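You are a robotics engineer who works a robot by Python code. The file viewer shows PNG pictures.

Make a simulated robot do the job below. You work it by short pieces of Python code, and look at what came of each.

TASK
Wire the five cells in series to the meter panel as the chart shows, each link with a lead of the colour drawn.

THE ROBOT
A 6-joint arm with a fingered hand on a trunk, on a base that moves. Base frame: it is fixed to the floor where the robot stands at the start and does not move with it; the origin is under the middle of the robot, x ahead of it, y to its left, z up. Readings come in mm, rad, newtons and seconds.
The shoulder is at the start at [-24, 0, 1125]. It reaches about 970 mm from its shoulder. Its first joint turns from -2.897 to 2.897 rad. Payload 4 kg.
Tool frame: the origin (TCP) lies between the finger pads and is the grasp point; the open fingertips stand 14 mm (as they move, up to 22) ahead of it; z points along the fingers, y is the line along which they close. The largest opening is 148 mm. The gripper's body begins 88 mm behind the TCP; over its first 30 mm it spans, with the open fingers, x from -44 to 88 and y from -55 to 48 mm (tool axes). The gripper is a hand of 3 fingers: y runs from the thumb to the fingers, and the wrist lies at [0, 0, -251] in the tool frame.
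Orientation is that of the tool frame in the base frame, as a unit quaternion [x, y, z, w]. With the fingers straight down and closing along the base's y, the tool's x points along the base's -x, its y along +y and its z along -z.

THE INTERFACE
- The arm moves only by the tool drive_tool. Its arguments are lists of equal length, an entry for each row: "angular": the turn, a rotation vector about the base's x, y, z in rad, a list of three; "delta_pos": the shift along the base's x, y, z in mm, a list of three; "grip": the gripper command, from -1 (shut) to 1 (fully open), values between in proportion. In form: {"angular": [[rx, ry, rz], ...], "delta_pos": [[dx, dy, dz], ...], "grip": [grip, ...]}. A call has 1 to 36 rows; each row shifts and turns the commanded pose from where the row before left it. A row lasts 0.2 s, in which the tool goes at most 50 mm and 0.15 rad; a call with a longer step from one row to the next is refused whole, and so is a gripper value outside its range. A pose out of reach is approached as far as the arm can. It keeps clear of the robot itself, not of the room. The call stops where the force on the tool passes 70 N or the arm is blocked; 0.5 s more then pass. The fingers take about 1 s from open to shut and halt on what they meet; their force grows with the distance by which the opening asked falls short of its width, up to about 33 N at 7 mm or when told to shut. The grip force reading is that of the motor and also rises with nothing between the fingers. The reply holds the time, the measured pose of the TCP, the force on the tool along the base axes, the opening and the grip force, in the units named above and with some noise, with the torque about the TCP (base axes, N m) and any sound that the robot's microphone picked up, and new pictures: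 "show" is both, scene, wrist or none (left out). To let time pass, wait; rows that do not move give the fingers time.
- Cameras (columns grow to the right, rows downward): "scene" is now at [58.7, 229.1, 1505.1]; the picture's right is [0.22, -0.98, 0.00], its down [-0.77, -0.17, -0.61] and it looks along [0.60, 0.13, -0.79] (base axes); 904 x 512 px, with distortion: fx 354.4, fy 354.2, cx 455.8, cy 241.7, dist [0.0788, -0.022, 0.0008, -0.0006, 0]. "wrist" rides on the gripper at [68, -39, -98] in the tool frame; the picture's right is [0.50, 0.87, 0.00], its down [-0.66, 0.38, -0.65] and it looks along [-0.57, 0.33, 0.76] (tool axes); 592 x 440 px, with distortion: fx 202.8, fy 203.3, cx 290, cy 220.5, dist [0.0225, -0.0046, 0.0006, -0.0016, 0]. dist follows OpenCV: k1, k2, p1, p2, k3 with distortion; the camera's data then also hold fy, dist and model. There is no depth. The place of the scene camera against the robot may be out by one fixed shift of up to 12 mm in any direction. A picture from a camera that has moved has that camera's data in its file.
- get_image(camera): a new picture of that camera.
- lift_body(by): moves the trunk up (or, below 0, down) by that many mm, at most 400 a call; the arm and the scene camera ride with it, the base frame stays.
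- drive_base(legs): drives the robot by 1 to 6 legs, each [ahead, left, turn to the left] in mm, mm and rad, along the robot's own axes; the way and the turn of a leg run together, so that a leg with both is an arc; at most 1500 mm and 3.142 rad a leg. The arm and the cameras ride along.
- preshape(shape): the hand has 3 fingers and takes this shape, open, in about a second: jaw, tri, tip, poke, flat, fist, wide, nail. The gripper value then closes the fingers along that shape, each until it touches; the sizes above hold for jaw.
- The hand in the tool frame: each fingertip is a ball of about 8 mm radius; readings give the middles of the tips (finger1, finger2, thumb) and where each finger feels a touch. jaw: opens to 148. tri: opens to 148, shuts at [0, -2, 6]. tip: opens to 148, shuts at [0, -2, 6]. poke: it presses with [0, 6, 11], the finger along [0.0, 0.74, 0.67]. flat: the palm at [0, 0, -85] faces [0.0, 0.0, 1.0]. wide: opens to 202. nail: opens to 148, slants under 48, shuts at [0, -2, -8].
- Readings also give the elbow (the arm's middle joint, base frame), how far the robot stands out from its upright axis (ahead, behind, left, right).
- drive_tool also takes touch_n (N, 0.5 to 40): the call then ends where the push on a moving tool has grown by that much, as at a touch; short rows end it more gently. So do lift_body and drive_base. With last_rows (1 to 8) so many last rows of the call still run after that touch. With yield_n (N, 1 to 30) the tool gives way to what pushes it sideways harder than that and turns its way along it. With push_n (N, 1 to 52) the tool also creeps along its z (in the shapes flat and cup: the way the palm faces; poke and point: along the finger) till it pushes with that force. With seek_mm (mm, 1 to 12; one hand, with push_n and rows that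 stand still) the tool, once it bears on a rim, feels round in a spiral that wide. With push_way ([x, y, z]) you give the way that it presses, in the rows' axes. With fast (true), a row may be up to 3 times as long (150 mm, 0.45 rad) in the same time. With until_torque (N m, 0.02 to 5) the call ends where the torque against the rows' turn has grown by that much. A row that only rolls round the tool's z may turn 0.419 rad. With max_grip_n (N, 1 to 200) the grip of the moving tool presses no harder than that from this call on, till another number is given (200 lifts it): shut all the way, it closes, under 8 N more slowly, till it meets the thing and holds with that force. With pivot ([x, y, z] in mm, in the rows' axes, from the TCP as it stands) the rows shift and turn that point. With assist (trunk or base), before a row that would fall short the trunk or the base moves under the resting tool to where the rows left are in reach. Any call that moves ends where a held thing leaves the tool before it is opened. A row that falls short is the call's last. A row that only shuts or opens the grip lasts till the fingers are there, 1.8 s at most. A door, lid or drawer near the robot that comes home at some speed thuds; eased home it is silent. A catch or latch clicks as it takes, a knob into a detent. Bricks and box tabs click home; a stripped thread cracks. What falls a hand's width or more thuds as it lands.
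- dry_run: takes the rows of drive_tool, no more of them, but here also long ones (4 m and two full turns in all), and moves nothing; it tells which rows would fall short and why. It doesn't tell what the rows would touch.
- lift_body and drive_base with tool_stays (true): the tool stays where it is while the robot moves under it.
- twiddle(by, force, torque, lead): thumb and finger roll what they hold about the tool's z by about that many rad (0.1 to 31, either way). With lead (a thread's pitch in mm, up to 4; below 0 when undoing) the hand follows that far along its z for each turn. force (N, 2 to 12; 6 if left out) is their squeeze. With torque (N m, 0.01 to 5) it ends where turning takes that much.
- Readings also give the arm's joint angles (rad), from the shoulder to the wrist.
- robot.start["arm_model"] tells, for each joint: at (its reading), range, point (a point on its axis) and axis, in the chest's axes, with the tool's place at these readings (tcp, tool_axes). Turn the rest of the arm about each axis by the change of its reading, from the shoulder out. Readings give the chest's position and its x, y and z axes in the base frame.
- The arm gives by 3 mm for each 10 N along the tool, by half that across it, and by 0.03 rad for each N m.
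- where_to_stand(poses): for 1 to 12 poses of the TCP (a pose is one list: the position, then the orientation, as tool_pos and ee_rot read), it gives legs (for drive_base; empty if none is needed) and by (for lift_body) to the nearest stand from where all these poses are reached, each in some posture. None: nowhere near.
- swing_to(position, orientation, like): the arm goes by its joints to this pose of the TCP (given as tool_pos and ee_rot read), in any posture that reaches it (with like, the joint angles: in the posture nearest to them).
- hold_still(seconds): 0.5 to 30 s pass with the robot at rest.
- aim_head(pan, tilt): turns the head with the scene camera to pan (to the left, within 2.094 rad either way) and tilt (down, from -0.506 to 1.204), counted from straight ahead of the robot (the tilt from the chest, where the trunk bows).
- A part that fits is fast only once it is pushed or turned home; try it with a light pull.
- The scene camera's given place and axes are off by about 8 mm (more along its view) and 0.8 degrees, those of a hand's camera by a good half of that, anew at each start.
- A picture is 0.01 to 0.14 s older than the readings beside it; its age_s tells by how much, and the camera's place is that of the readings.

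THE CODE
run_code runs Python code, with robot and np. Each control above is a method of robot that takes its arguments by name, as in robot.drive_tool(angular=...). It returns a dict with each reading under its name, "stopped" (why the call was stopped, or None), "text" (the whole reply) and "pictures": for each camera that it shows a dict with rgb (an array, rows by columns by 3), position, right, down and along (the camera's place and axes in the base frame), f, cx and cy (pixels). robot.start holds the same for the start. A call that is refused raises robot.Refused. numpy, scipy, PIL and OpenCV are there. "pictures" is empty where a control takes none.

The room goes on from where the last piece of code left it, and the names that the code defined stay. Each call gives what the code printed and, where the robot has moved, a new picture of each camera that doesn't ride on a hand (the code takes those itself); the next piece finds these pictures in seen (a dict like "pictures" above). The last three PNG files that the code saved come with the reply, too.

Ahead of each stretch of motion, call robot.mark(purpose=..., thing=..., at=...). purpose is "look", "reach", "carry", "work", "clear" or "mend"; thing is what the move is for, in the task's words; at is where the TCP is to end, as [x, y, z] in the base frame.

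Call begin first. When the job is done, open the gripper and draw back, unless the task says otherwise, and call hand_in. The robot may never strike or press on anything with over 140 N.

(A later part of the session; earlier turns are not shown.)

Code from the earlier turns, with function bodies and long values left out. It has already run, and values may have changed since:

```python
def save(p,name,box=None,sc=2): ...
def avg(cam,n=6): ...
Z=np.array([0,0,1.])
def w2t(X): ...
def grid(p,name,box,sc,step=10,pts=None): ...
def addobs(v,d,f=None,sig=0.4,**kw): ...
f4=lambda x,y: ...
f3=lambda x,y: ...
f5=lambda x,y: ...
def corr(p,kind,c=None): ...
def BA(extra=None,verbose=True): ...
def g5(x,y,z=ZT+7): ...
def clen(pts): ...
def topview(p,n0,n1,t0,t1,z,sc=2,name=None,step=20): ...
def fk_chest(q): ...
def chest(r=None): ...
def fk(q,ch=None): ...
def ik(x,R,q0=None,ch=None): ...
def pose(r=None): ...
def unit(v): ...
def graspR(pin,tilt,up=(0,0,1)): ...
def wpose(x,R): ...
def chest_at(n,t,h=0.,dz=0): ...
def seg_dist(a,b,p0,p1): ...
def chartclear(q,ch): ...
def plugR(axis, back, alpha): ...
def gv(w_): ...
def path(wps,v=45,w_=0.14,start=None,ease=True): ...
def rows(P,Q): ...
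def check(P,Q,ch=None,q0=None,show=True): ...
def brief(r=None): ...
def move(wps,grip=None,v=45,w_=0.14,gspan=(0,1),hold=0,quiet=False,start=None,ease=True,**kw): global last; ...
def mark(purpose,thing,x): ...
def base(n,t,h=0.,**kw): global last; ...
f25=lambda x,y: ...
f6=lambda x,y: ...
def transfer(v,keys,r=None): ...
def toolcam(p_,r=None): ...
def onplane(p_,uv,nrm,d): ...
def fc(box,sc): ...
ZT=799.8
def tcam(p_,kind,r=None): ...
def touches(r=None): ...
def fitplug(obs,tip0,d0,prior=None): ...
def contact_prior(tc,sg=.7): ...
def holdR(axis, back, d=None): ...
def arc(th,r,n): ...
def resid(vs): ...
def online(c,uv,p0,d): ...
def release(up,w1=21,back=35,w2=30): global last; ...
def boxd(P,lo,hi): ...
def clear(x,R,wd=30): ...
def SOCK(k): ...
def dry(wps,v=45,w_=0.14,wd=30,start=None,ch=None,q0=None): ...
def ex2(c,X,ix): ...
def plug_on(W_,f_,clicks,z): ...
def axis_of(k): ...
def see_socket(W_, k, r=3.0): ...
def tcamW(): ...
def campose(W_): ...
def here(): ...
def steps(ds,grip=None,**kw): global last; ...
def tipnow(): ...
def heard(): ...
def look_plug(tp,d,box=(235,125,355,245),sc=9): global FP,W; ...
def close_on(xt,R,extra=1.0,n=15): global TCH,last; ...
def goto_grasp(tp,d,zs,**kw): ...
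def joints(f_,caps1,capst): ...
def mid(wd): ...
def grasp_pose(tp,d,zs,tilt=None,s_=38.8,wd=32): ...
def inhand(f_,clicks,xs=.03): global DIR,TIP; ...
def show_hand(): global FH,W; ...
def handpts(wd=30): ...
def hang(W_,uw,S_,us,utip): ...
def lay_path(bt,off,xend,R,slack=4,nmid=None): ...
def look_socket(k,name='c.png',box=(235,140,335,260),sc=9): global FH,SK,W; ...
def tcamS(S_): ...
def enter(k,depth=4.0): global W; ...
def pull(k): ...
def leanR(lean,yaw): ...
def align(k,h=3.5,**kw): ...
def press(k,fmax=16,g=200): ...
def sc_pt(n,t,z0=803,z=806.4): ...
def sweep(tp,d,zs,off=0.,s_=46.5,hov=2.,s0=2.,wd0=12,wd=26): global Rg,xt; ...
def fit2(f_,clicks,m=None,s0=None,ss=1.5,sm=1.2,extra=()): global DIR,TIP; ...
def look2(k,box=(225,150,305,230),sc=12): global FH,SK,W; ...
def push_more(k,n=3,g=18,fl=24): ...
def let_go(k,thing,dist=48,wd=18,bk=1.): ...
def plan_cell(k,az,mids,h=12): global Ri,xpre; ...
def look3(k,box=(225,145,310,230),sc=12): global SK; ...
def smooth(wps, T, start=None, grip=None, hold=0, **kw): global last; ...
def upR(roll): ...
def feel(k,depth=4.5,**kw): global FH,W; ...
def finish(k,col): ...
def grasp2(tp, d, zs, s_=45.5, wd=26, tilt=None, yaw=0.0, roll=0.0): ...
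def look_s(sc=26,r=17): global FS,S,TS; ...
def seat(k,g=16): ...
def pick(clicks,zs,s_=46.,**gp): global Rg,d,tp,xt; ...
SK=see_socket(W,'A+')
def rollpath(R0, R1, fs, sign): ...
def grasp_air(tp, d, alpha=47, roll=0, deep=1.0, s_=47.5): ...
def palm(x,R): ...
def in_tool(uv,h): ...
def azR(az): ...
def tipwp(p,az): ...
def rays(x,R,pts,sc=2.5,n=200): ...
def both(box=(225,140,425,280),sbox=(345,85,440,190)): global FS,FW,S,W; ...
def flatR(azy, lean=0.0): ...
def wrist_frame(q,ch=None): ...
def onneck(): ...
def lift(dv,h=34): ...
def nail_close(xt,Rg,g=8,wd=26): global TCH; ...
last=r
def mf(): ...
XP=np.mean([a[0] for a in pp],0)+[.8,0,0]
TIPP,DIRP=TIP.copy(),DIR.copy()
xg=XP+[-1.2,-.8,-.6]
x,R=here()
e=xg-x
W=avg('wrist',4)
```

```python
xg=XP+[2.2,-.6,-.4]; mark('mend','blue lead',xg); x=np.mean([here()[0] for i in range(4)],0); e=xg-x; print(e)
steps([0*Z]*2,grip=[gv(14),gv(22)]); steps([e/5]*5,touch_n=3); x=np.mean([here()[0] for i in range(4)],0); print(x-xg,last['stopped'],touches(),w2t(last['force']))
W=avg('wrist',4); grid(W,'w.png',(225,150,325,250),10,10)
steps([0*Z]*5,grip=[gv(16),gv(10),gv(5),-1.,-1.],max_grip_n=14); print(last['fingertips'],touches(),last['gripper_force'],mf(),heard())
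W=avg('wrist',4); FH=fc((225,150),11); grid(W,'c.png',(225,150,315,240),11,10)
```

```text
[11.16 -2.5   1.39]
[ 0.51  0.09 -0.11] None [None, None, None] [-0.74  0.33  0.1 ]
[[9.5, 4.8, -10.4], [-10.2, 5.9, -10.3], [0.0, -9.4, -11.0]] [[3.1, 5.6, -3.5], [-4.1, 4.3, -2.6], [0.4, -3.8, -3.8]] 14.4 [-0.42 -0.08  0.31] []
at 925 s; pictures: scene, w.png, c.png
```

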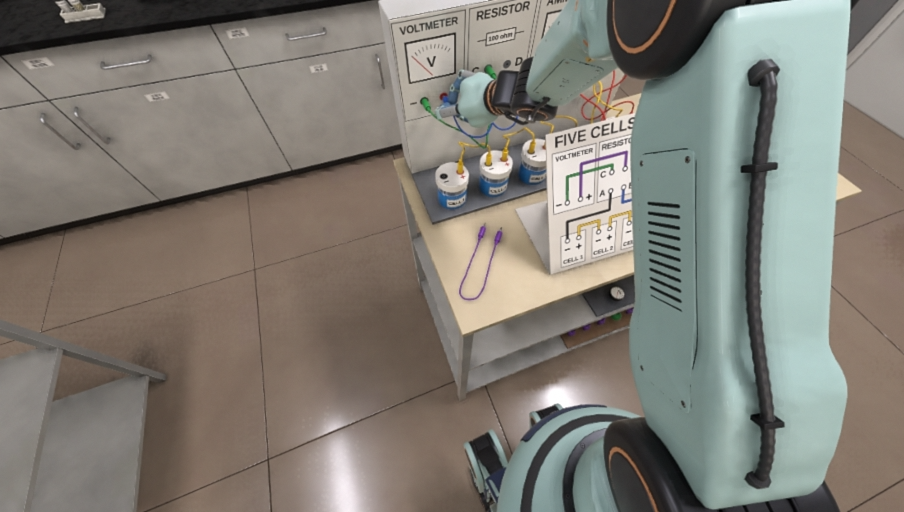

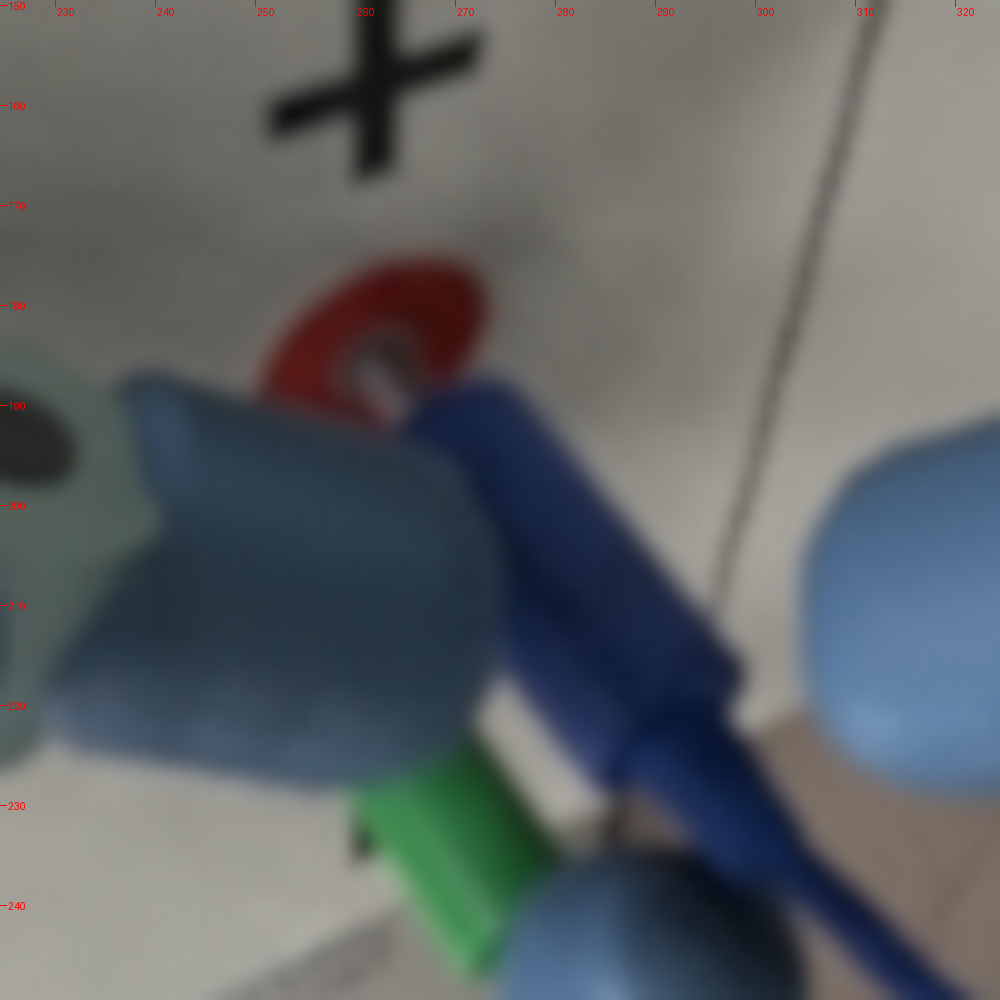

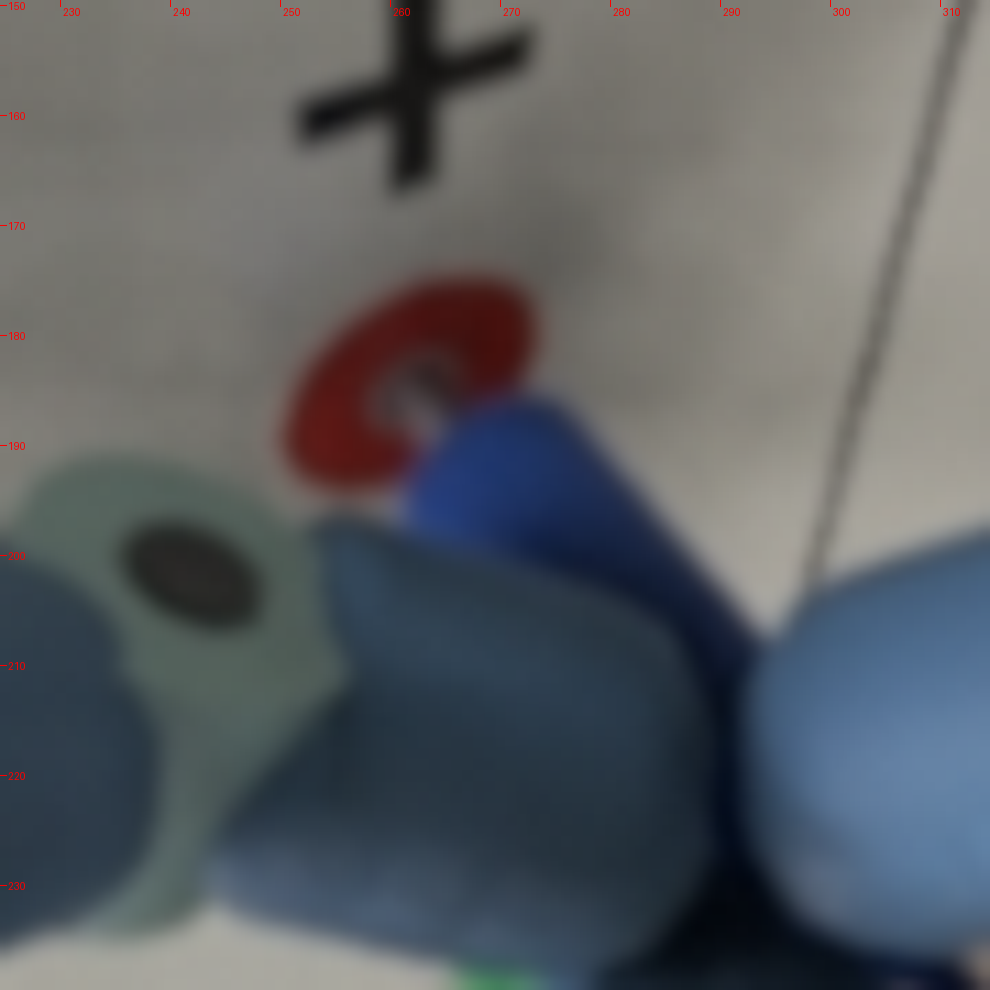

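```python
mark('work','blue lead',here()[0]+[-22,0,0])
steps([[-2,0,0]]*3+[0*Z]*2,max_grip_n=14); print(mf(),touches(),heard(),last['stopped'],last['fingertips'])
W=avg('wrist',3); grid(W,'w.png',(225,150,315,240),11,10)
if onneck() and mf()[0]<5:
    steps([[-2,0,0]]*3+[[-4,0,0],[-6,0,0],0*Z,0*Z],max_grip_n=12); print(mf(),touches(),heard(),last['stopped'],last['fingertips'])
W=avg('wrist',4); FH=fc((225,150),11); grid(W,'c.png',(225,150,315,240),11,10)
```

```text
[ 1.34  0.28 -0.44] [[3.2, 3.1, -4.7], [-2.6, 3.2, -4.0], [-0.2, -1.5, -6.1]] [] None [[9.4, 4.4, -9.0], [-8.8, 4.3, -8.1], [-0.8, -6.9, -11.6]]
[-0.2  -0.33  0.62] [[2.5, 2.4, -4.5], [-3.2, 1.6, -4.0], [0.4, -1.3, -7.0]] [] None [[8.8, 2.8, -9.1], [-9.0, 2.1, -9.0], [-0.4, -7.8, -11.1]]
at 928 s; pictures: scene, w.png, c.png
```

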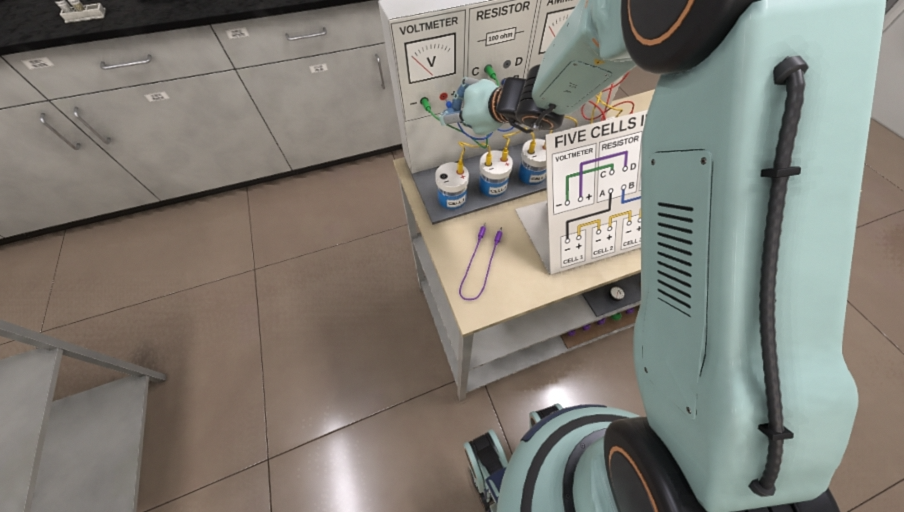

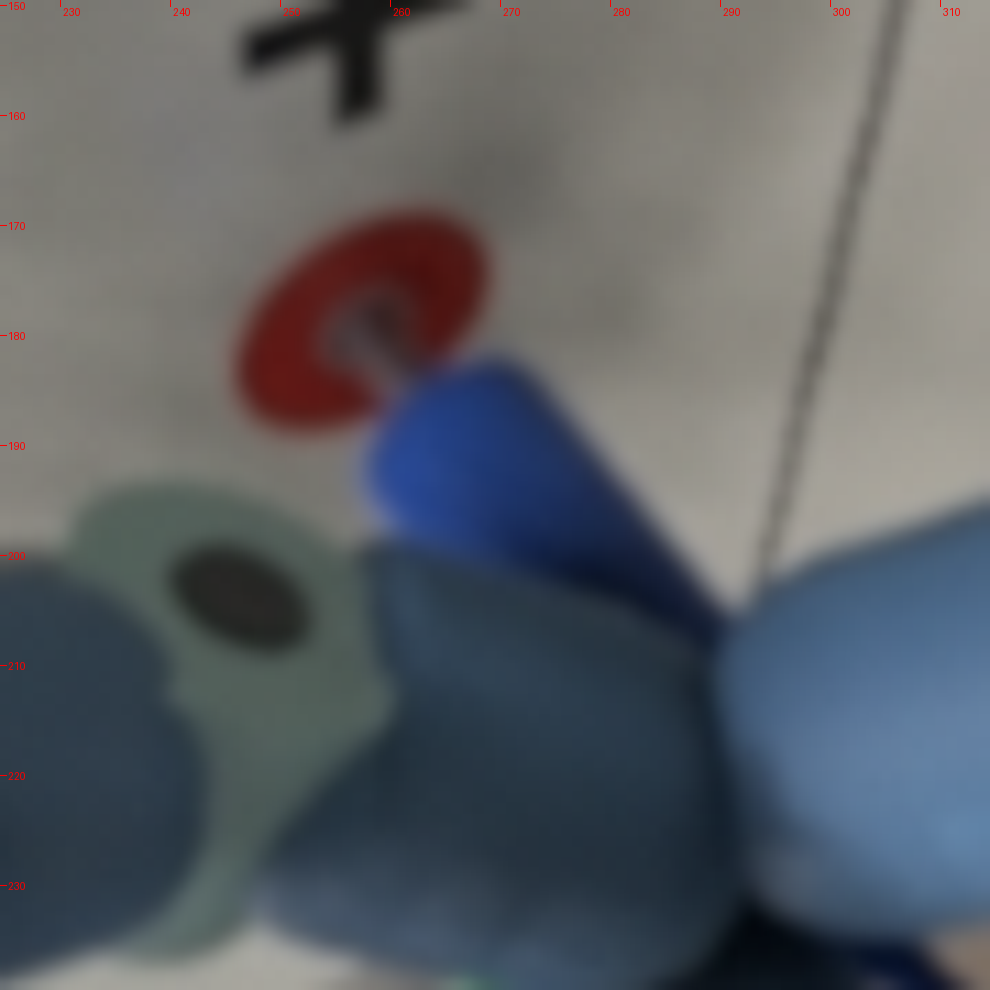

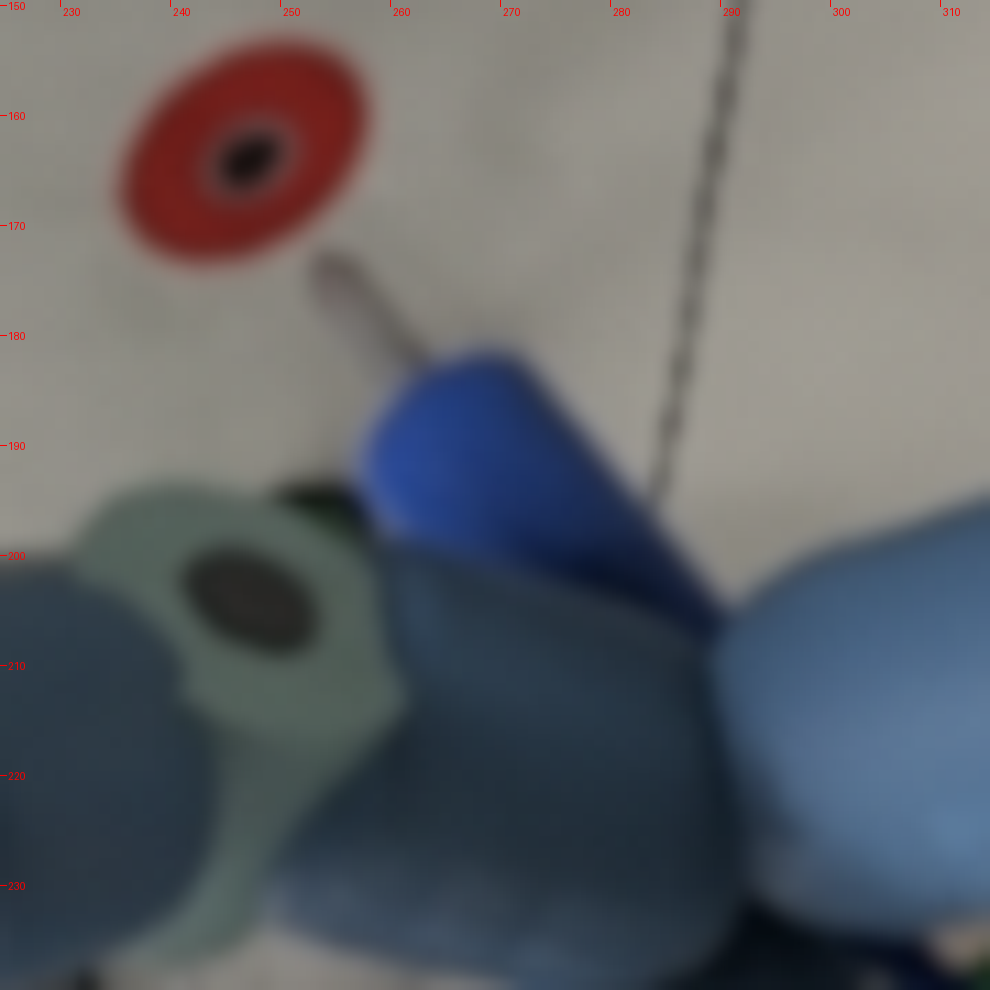

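```python
TIP,DIR=TIPP.copy(),DIRP.copy(); fit2(FH,{'tip':(320,256),'front':(452,425)},s0=47.5,ss=.8); x,R=here()
for ro in (-15,-22,-30):
    Ri=upR(ro); xin=SOCK('A-')+[15.5,0,0]-Ri@TIP; print(ro,clear(xin,Ri,5),clear(xin,Ri,22)['plugs'])
Ru=upR(-25)
wp=[(np.array([795,480,1055.]),R),(np.array([765,425,1125.]),Ru),(np.array([765,320,1135.]),Ru),(np.array([795,252,1070.]),Ru),(SOCK('A-')+[-24,2,10]-Ru@TIP,Ru),(SOCK('A-')+[-9,1,-1]-Ru@TIP,Ru)]
o=dry(wp,v=25,wd=6)
mark('carry','blue lead',wp[-1][0]); move(wp[:4],v=22,start=(x,R),max_grip_n=9); S=avg('scene',3); save(S,'s.png',(400,20,660,260),4); W=avg('wrist',3); save(W,'w.png',None,2)
```

```text
tip [ -1.84 -27.37  32.6 ] dir [-0.031, -0.629, 0.777] alpha 39.0 res [ 0.2  0.2 -0.5 -0.6  0.  -0.2  0.2  0.2 -0.4] sd [0.69 0.36 1.04]
s 47.2
-15 {'panel': (12, 11), 'chart': (50, 19), 'table': (196, 1), 'lids': (98, 2), 'plugs': (12, 1)} (13, 1)
-22 {'panel': (12, 11), 'chart': (46, 19), 'table': (193, 2), 'lids': (92, 2), 'plugs': (14, 1)} (16, 1)
-30 {'panel': (12, 11), 'chart': (41, 19), 'table': (187, 2), 'lids': (87, 2), 'plugs': (17, 1)} (19, 0)
rows 19 ikerr 0.0 maxdq 0.09 chart fore/hand 98 65 q min [0.22, 0.21, 1.44, 1.38, 0.57, 1.36] max [0.66, 0.73, 2.01, 1.98, 0.84, 1.82] end [0.62, 0.73, 1.44, 1.45, 0.8, 1.72]
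{'panel': (37, 11, 0), 'chart': (29, 19, 19), 'table': (189, 2, 0), 'lids': (88, 2, 0), 'plugs': (27, 11, 19)}
every row is in reach
t=931.8 x [ 793.47  252.13 1071.4 ] z [0.776, 0.27, -0.57] y [-0.63, 0.371, -0.682] F [-0.55 -0.13  0.8 ] w 3.4 gf 8.4 tips [[9.2, 3.7, -7.7], [-8.5, 2.7, -8.2], [-0.4, -7.8, -11.1]] stop None
  | touch: [[3.2, 1.7, -4.6], [-3.2, 1.8, -4.0], [0.2, -1.2, -6.6]]
  | joints allow a turn about the tool's z of: [1.222, -4.712]
  | stops so far: 1
at 932 s; pictures: scene, s.png, w.png
```

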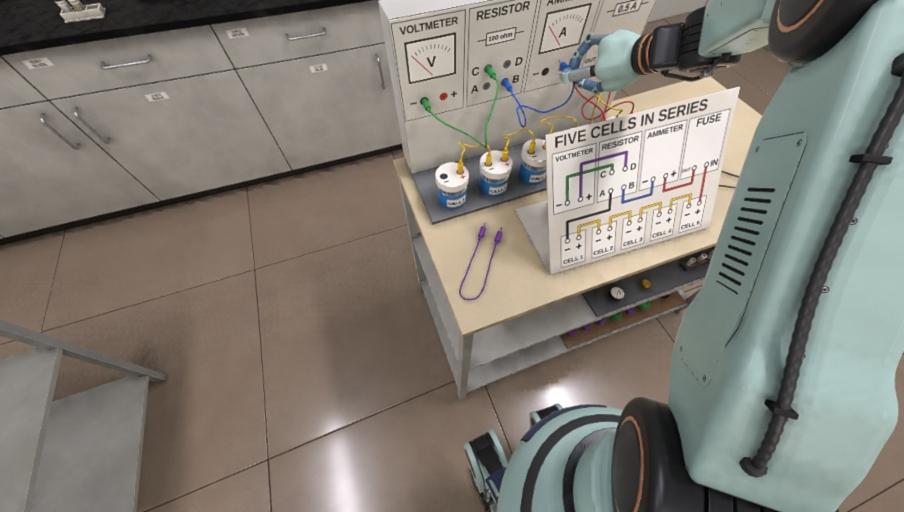

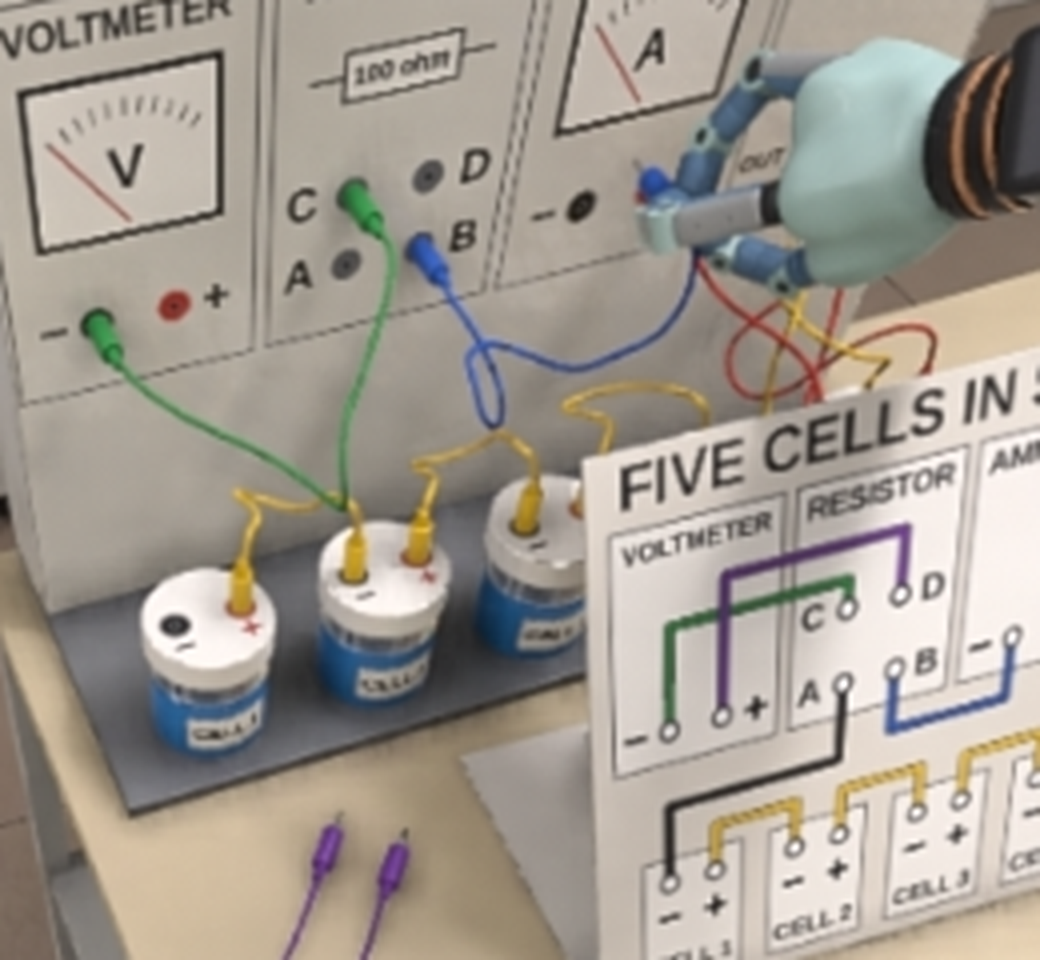

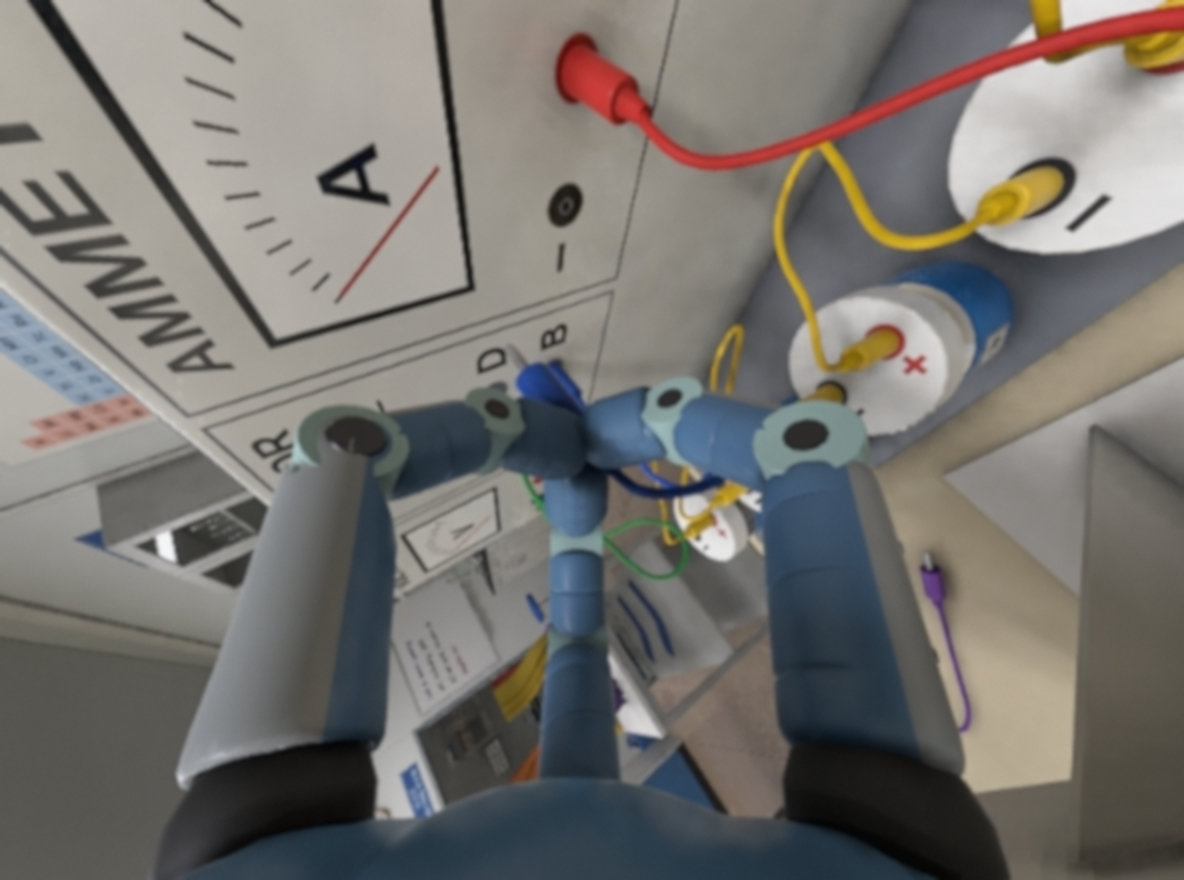

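```python
move(wp[4:],v=18,start=here(),hold=1); look3('A-')
```

```text
t=933.3 x [ 838.55  242.01 1013.1 ] z [0.781, 0.264, -0.567] y [-0.624, 0.375, -0.685] F [-0.09  0.05 -0.4 ] w 3.4 gf 9.3 tips [[9.2, 3.7, -7.7], [-8.5, 2.7, -8.2], [-0.4, -7.8, -11.1]] stop None
  | touch: [[3.4, 1.0, -4.7], [-3.2, 1.9, -3.3], [0.0, -0.8, -5.4]]
  | joints allow a turn about the tool's z of: [1.222, -4.712]
  | stops so far: 1
socket [ 888.9   241.73 1014.32] off [ 0.   1.6 -0.5] [[3.4, 1.0, -4.7], [-3.2, 1.9, -3.3], [0.0, -0.8, -5.4]]
pred [[350.0, 341.0], [488.0, 518.0], [754.0, 862.0], [867.0, 1008.0]] sock [[302.0, 261.0]] tip-SK [-8.38 -1.26  1.29]
at 933 s; pictures: scene, c.png
```

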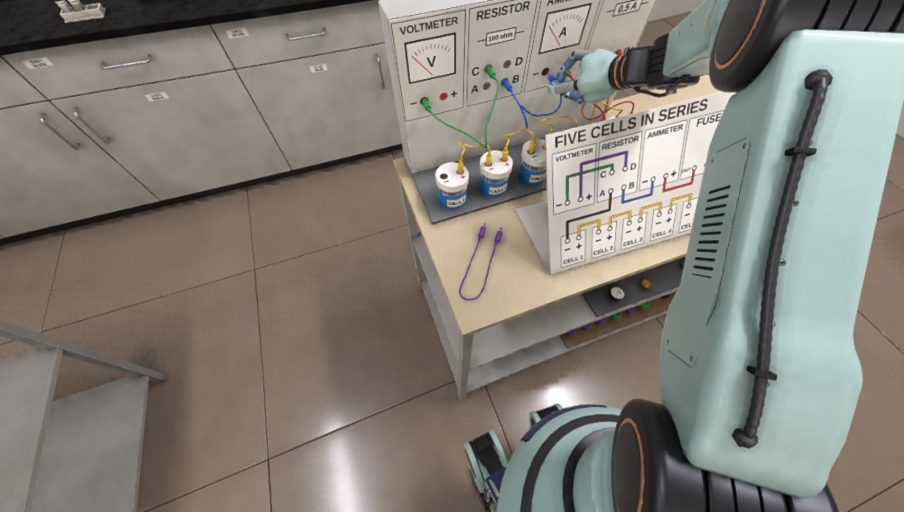

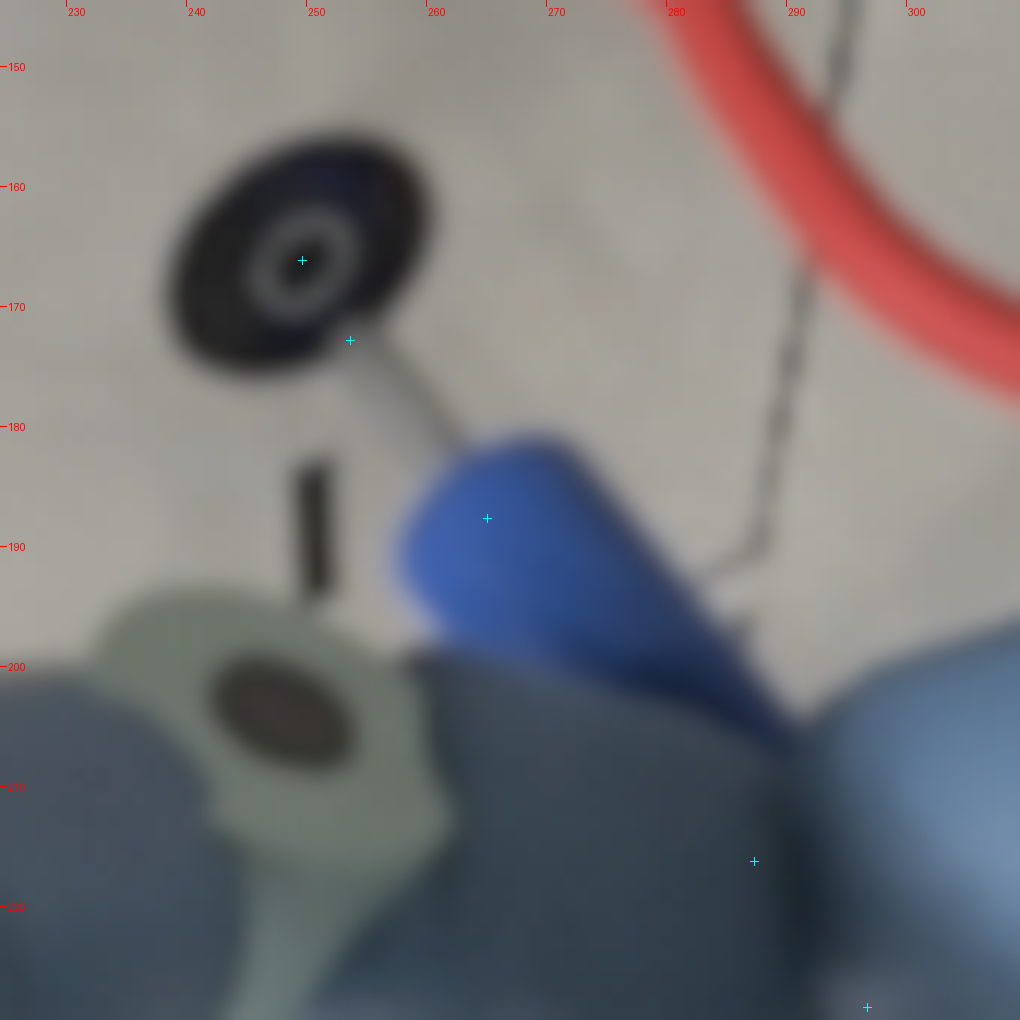

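```python
fit2(FH,{'tip':(347,328),'front':(490,514)},s0=47.3,ss=.8)
mark('work','blue lead',SK+[15.5,0,0]-here()[1]@TIP); feel('A-')
```

```text
tip [ -1.32 -27.74  32.74] dir [-0.025, -0.628, 0.778] alpha 38.9 res [ 0.2  0.2 -0.5 -0.6 -0.  -0.2  0.2  0.2 -0.4] sd [0.69 0.36 1.04]
s 46.9
lat [ 0.    1.82 -1.24] h 8.1
tip-socket [ 4.18 -1.18 -0.76] F [-2.66 -1.31  0.5 ] None [[3.6, 2.0, -4.7], [-2.9, 1.6, -3.2], None]
at 936 s; pictures: scene, c.png
```

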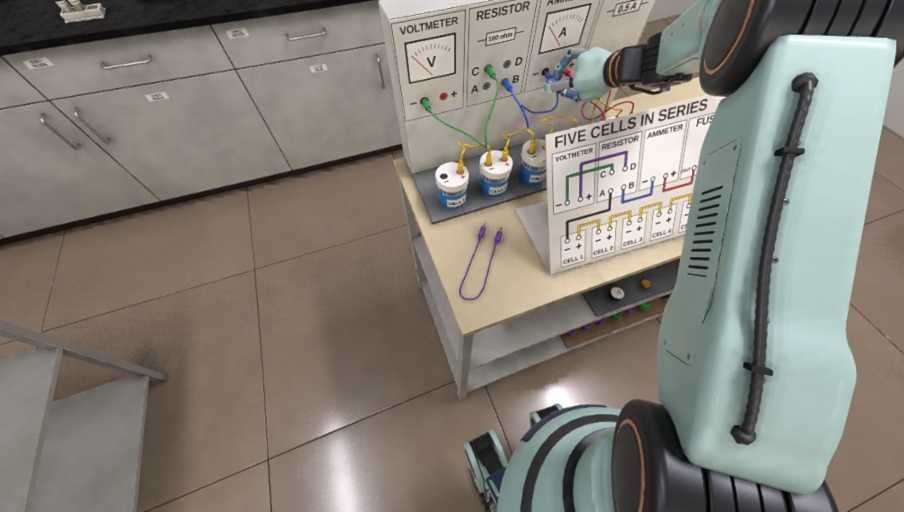

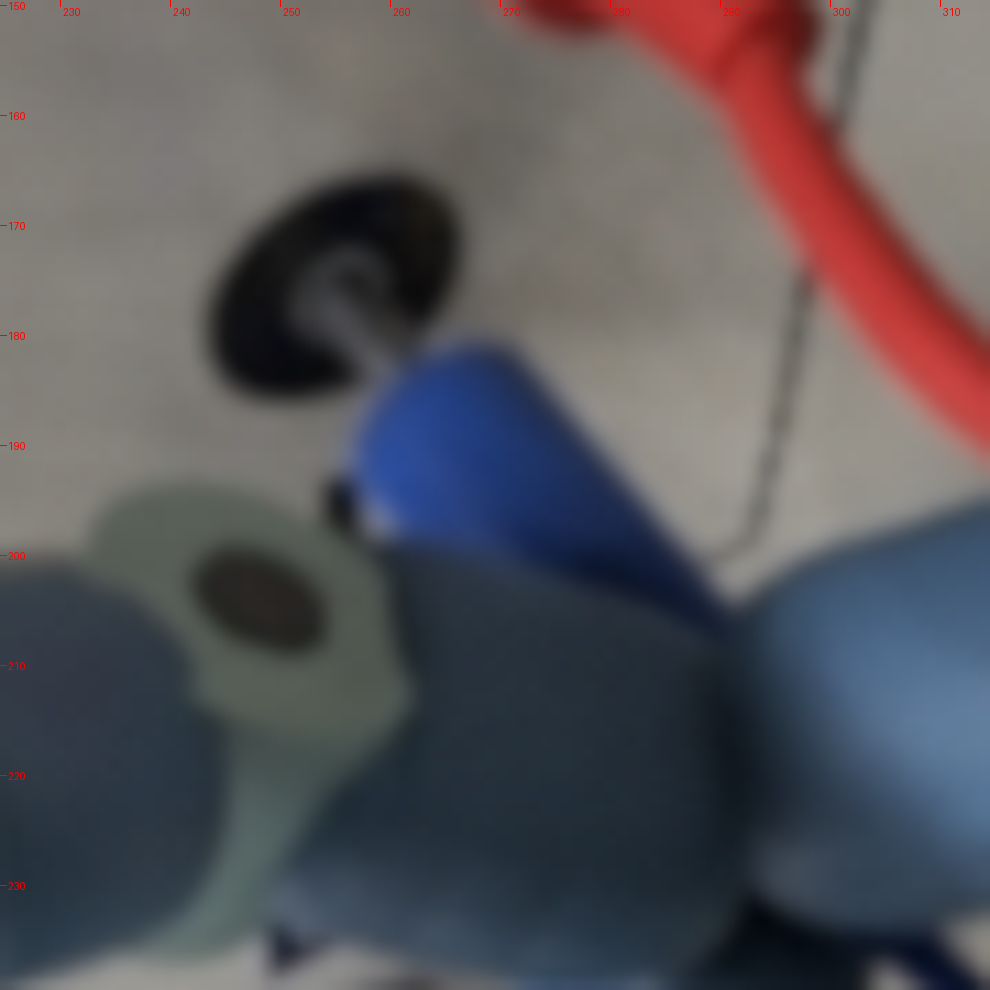

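```python
finish('A-','blue'); S=avg('scene',8); save(S,'s.png',(400,20,660,260),4); topview(corr(S,'s'),440,760,380,630,806,3.5,'t.png')
```

```text
depth 14.4 F [-11.74  -2.59   1.  ] None [] [[3.2, 3.6, -4.5], [-3.3, 3.5, -4.2], [0.1, 0.1, -5.4]]
depth 17.2 F [-11.92  -0.96   0.6 ] ['heard: snap'] [[3.1, 4.2, -3.8], [-3.0, 4.2, -3.2], [0.3, -0.1, -4.7]]
snap True
pull 3.0 N, moved 2.1 []
True
at 940 s; pictures: scene, w.png, s.png, t.png
```

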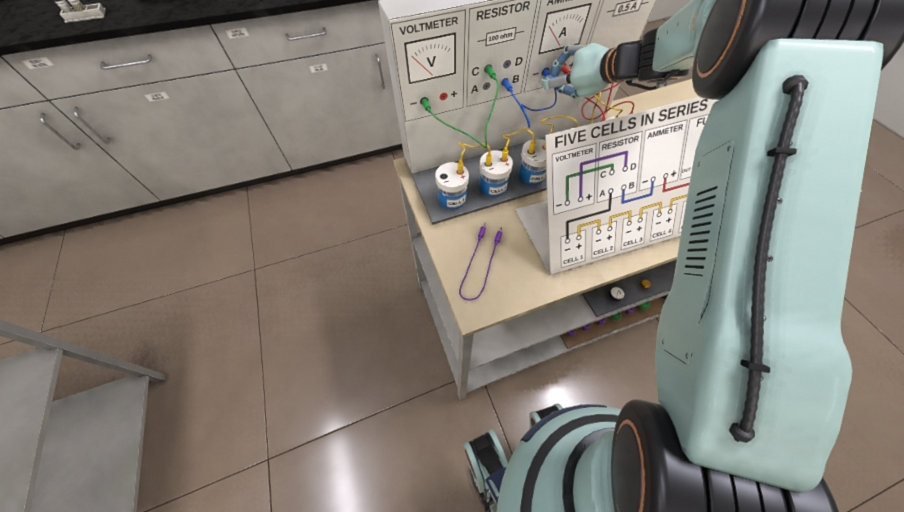

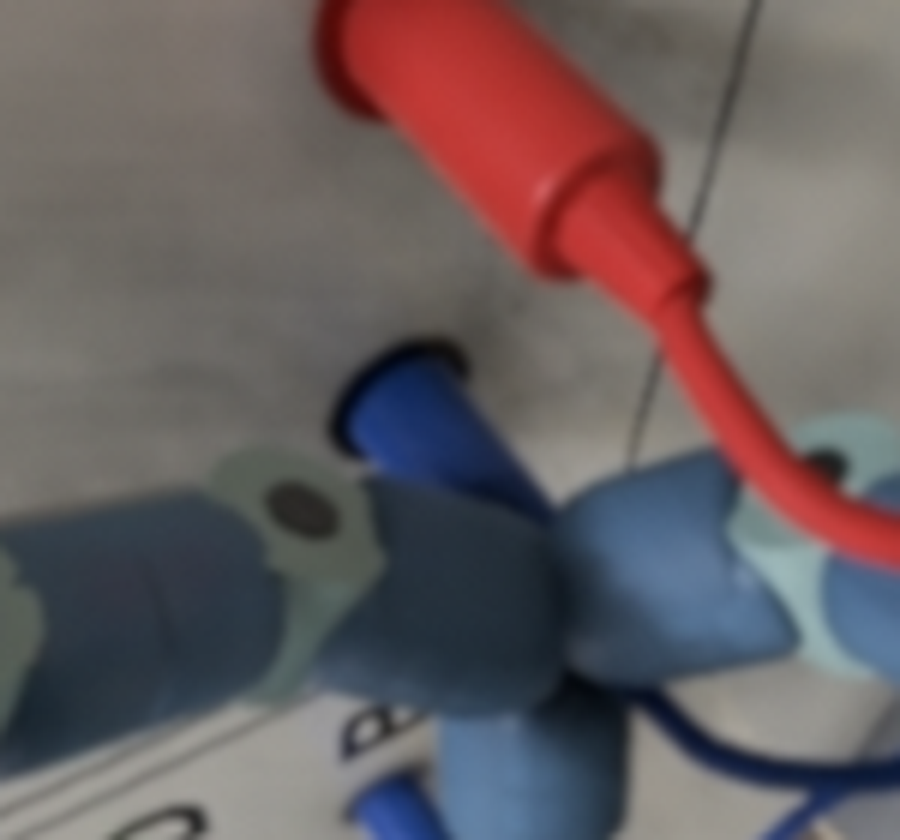

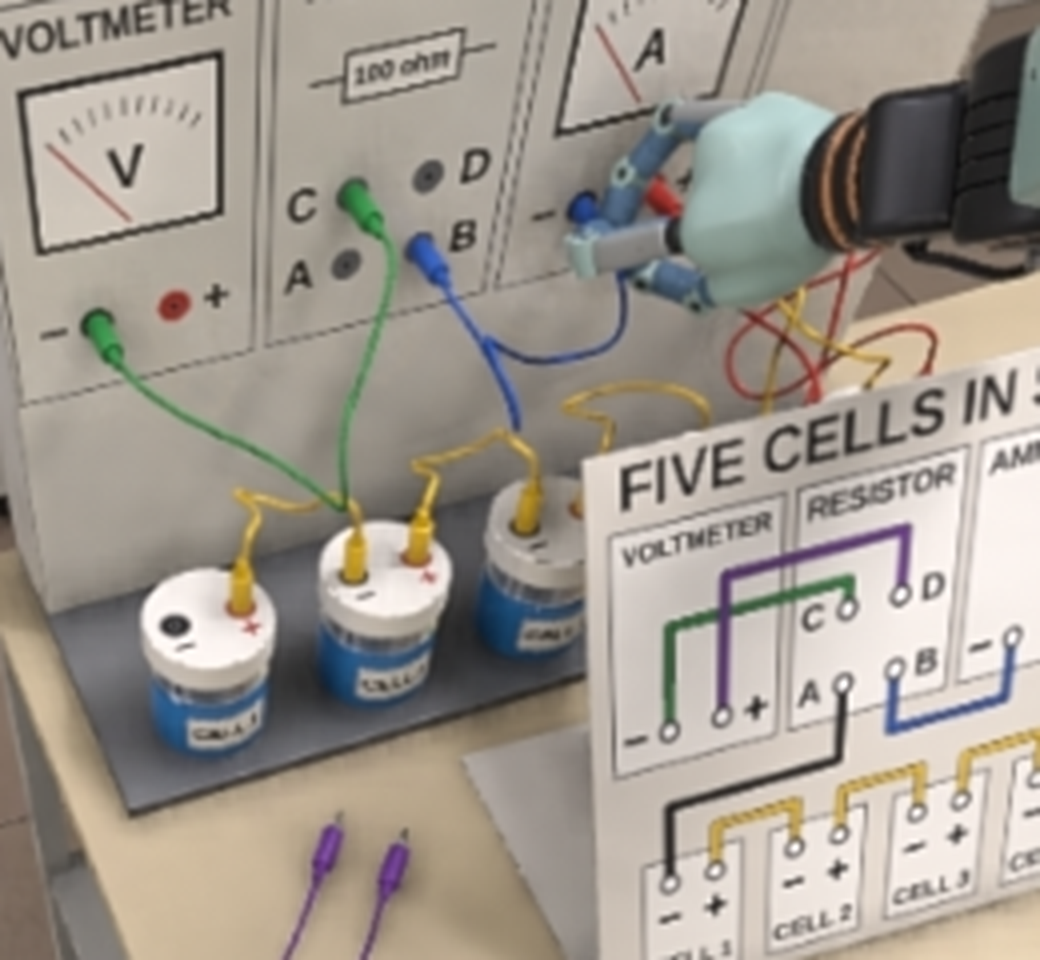

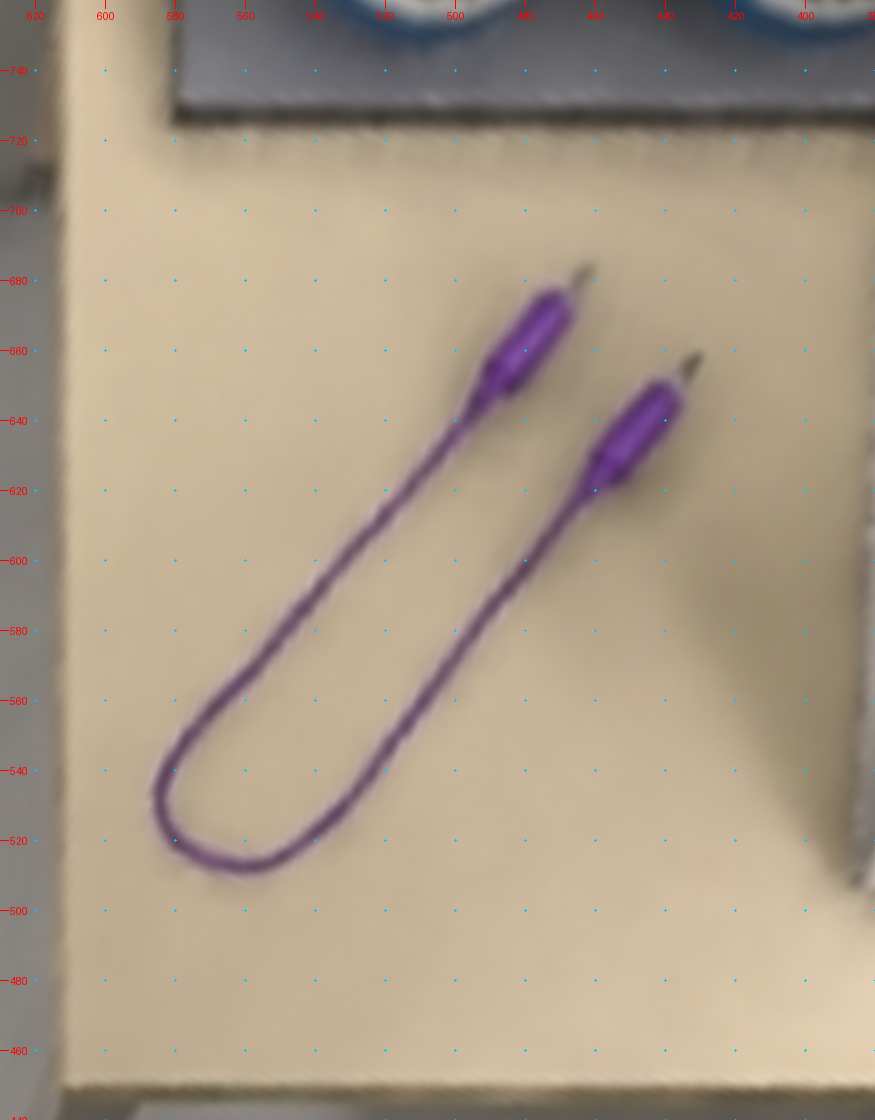

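```python
x,R=here(); dv=unit(np.array([-1.,0,0])-R[:,2]); Rd=flatR(55,15); Rs=rollpath(R,Rd,[.12,.4,.75],-1)
wpa=[(np.array([770,265,1100.]),Rs[0]),(np.array([705,340,1165.]),Rs[1]),(np.array([640,410,1170.]),Rs[2]),(np.array([600,450,1150.]),Rd)]
o=dry([(x+dv*18,R),(x+dv*50,R)]+wpa,v=40,wd=22); print(np.round(o[::4,[0,1,2,3,4,5,6,7,8,9]],2))
qe=np.insert(o[-1,4:],2,0.); ch=chest_at(184,-130)
tq=np.array([585,-255,806.2]); dq=unit(np.array([-.65,-.76,0])); xq,Rq=grasp2(tq,dq,ZT,s_=46,tilt=31)
o=dry([(np.array([588,-185,900.]),Rd),(np.array([585,-183,802.]),Rd),(np.array([630,-215,802.]),Rd),(xq,Rq)],v=40,wd=22,start=(np.array([594,-198,1150.]),Rd),ch=ch,q0=qe)
```

```text
roll -255 tilt 68
rows 36 ikerr 0.0 maxdq 0.12 chart fore/hand 95 64 q min [0.02, 0.08, 1.35, -0.22, 0.77, -0.93] max [0.66, 0.77, 1.7, 1.45, 1.36, 1.78] end [0.02, 0.14, 1.66, -0.22, 1.36, -0.93]
{'panel': (7, 11, 0), 'chart': (28, 18, 2), 'table': (185, 1, 0), 'lids': (85, 2, 0), 'plugs': (3, 0, 0)}
every row is in reach
[[  0.     0.    95.    79.     0.59   0.77   1.35   1.43   0.78   1.78]
 [  0.     0.07 176.    85.     0.66   0.54   1.59   1.31   0.81   1.56]
 [  0.     0.08 254.   129.     0.62   0.36   1.64   1.01   0.81   1.35]
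 [  0.     0.07 308.   166.     0.55   0.23   1.65   0.71   0.84   1.13]
 [  0.     0.08 336.   184.     0.46   0.14   1.7    0.46   0.85   0.86]
 [  0.     0.09 351.   192.     0.39   0.13   1.65   0.3    1.     0.51]
 [  0.     0.08 360.   198.     0.29   0.11   1.65   0.11   1.09   0.18]
 [  0.     0.12 365.   203.     0.18   0.09   1.67  -0.06   1.16  -0.17]
 [  0.     0.1  360.   202.     0.11   0.12   1.64  -0.13   1.29  -0.6 ]
 [  0.     0.04 353.   199.     0.02   0.14   1.66  -0.22   1.36  -0.93]]
rows 14 ikerr 0.0 maxdq 0.13 chart fore/hand 114 119 q min [0.0, 0.13, 1.66, -0.51, 0.58, -0.93] max [0.05, 0.84, 1.96, -0.22, 1.37, -0.47] end [0.0, 0.84, 1.67, -0.51, 0.94, -0.47]
{'panel': (195, 20, 14), 'chart': (72, 20, 9), 'table': (-1, 5, 12), 'lids': (173, 20, 14), 'plugs': (167, 20, 14)}
at 940 s; pictures: scene
```

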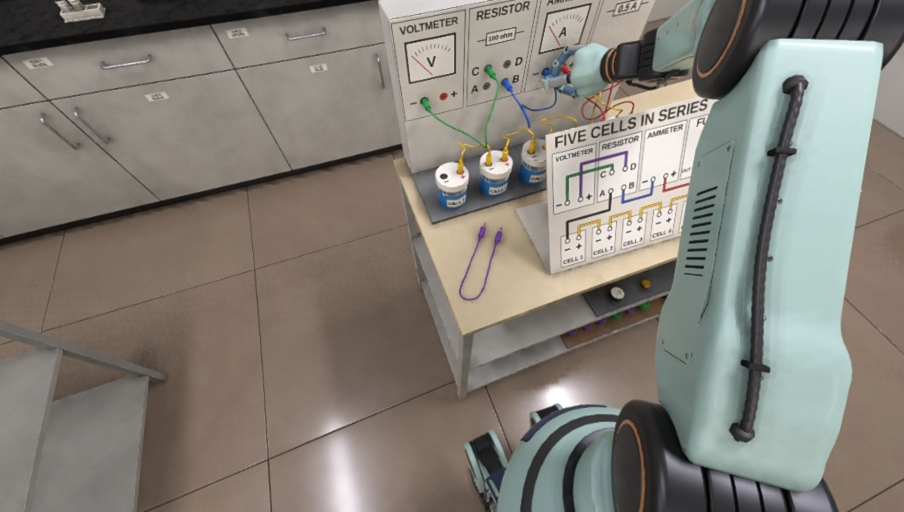

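```python
w0=let_go('A-','blue lead',50,wd=20,bk=2.2)
move(w0,v=16,quiet=True); print(touches(),last['stopped'],w2t(last['force']))
assert not any(touches())
mark('reach','black lead',np.array([585,-183,815.]))
wpa[0]=(np.array([775,262,1105.]),Rs[0]); move(wpa,grip=gv(8),v=40,quiet=True); print(last['stopped'])
base(182,-120)
S=avg('scene',10); save(S,'s.png',None,1.6); topview(corr(S,'s'),470,700,-320,-20,804,4,'t.png'); W=avg('wrist',5); topview(corr(W,'w'),470,700,-320,-20,804,4,'c.png')
```

```text
[None, None, None] None [ 0.07  0.89 -0.1 ]
None
t=956.7 x [ 588.11 -187.35 1150.1 ] z [-0.147, -0.214, -0.966] y [0.553, 0.792, -0.26] F [ 0.48 -0.76 -0.7 ] w 8.4 gf 0.1 tips [[10.9, 6.5, -7.7], [-11.2, 6.5, -7.7], [-0.1, -12.0, -7.8]] stop None
  | stops so far: 1
base [ 174.64 -119.33    0.  ] -0.009 [496.0, 276.0, 351.0, 260.0]
at 957 s; pictures: scene, s.png, t.png, c.png
```

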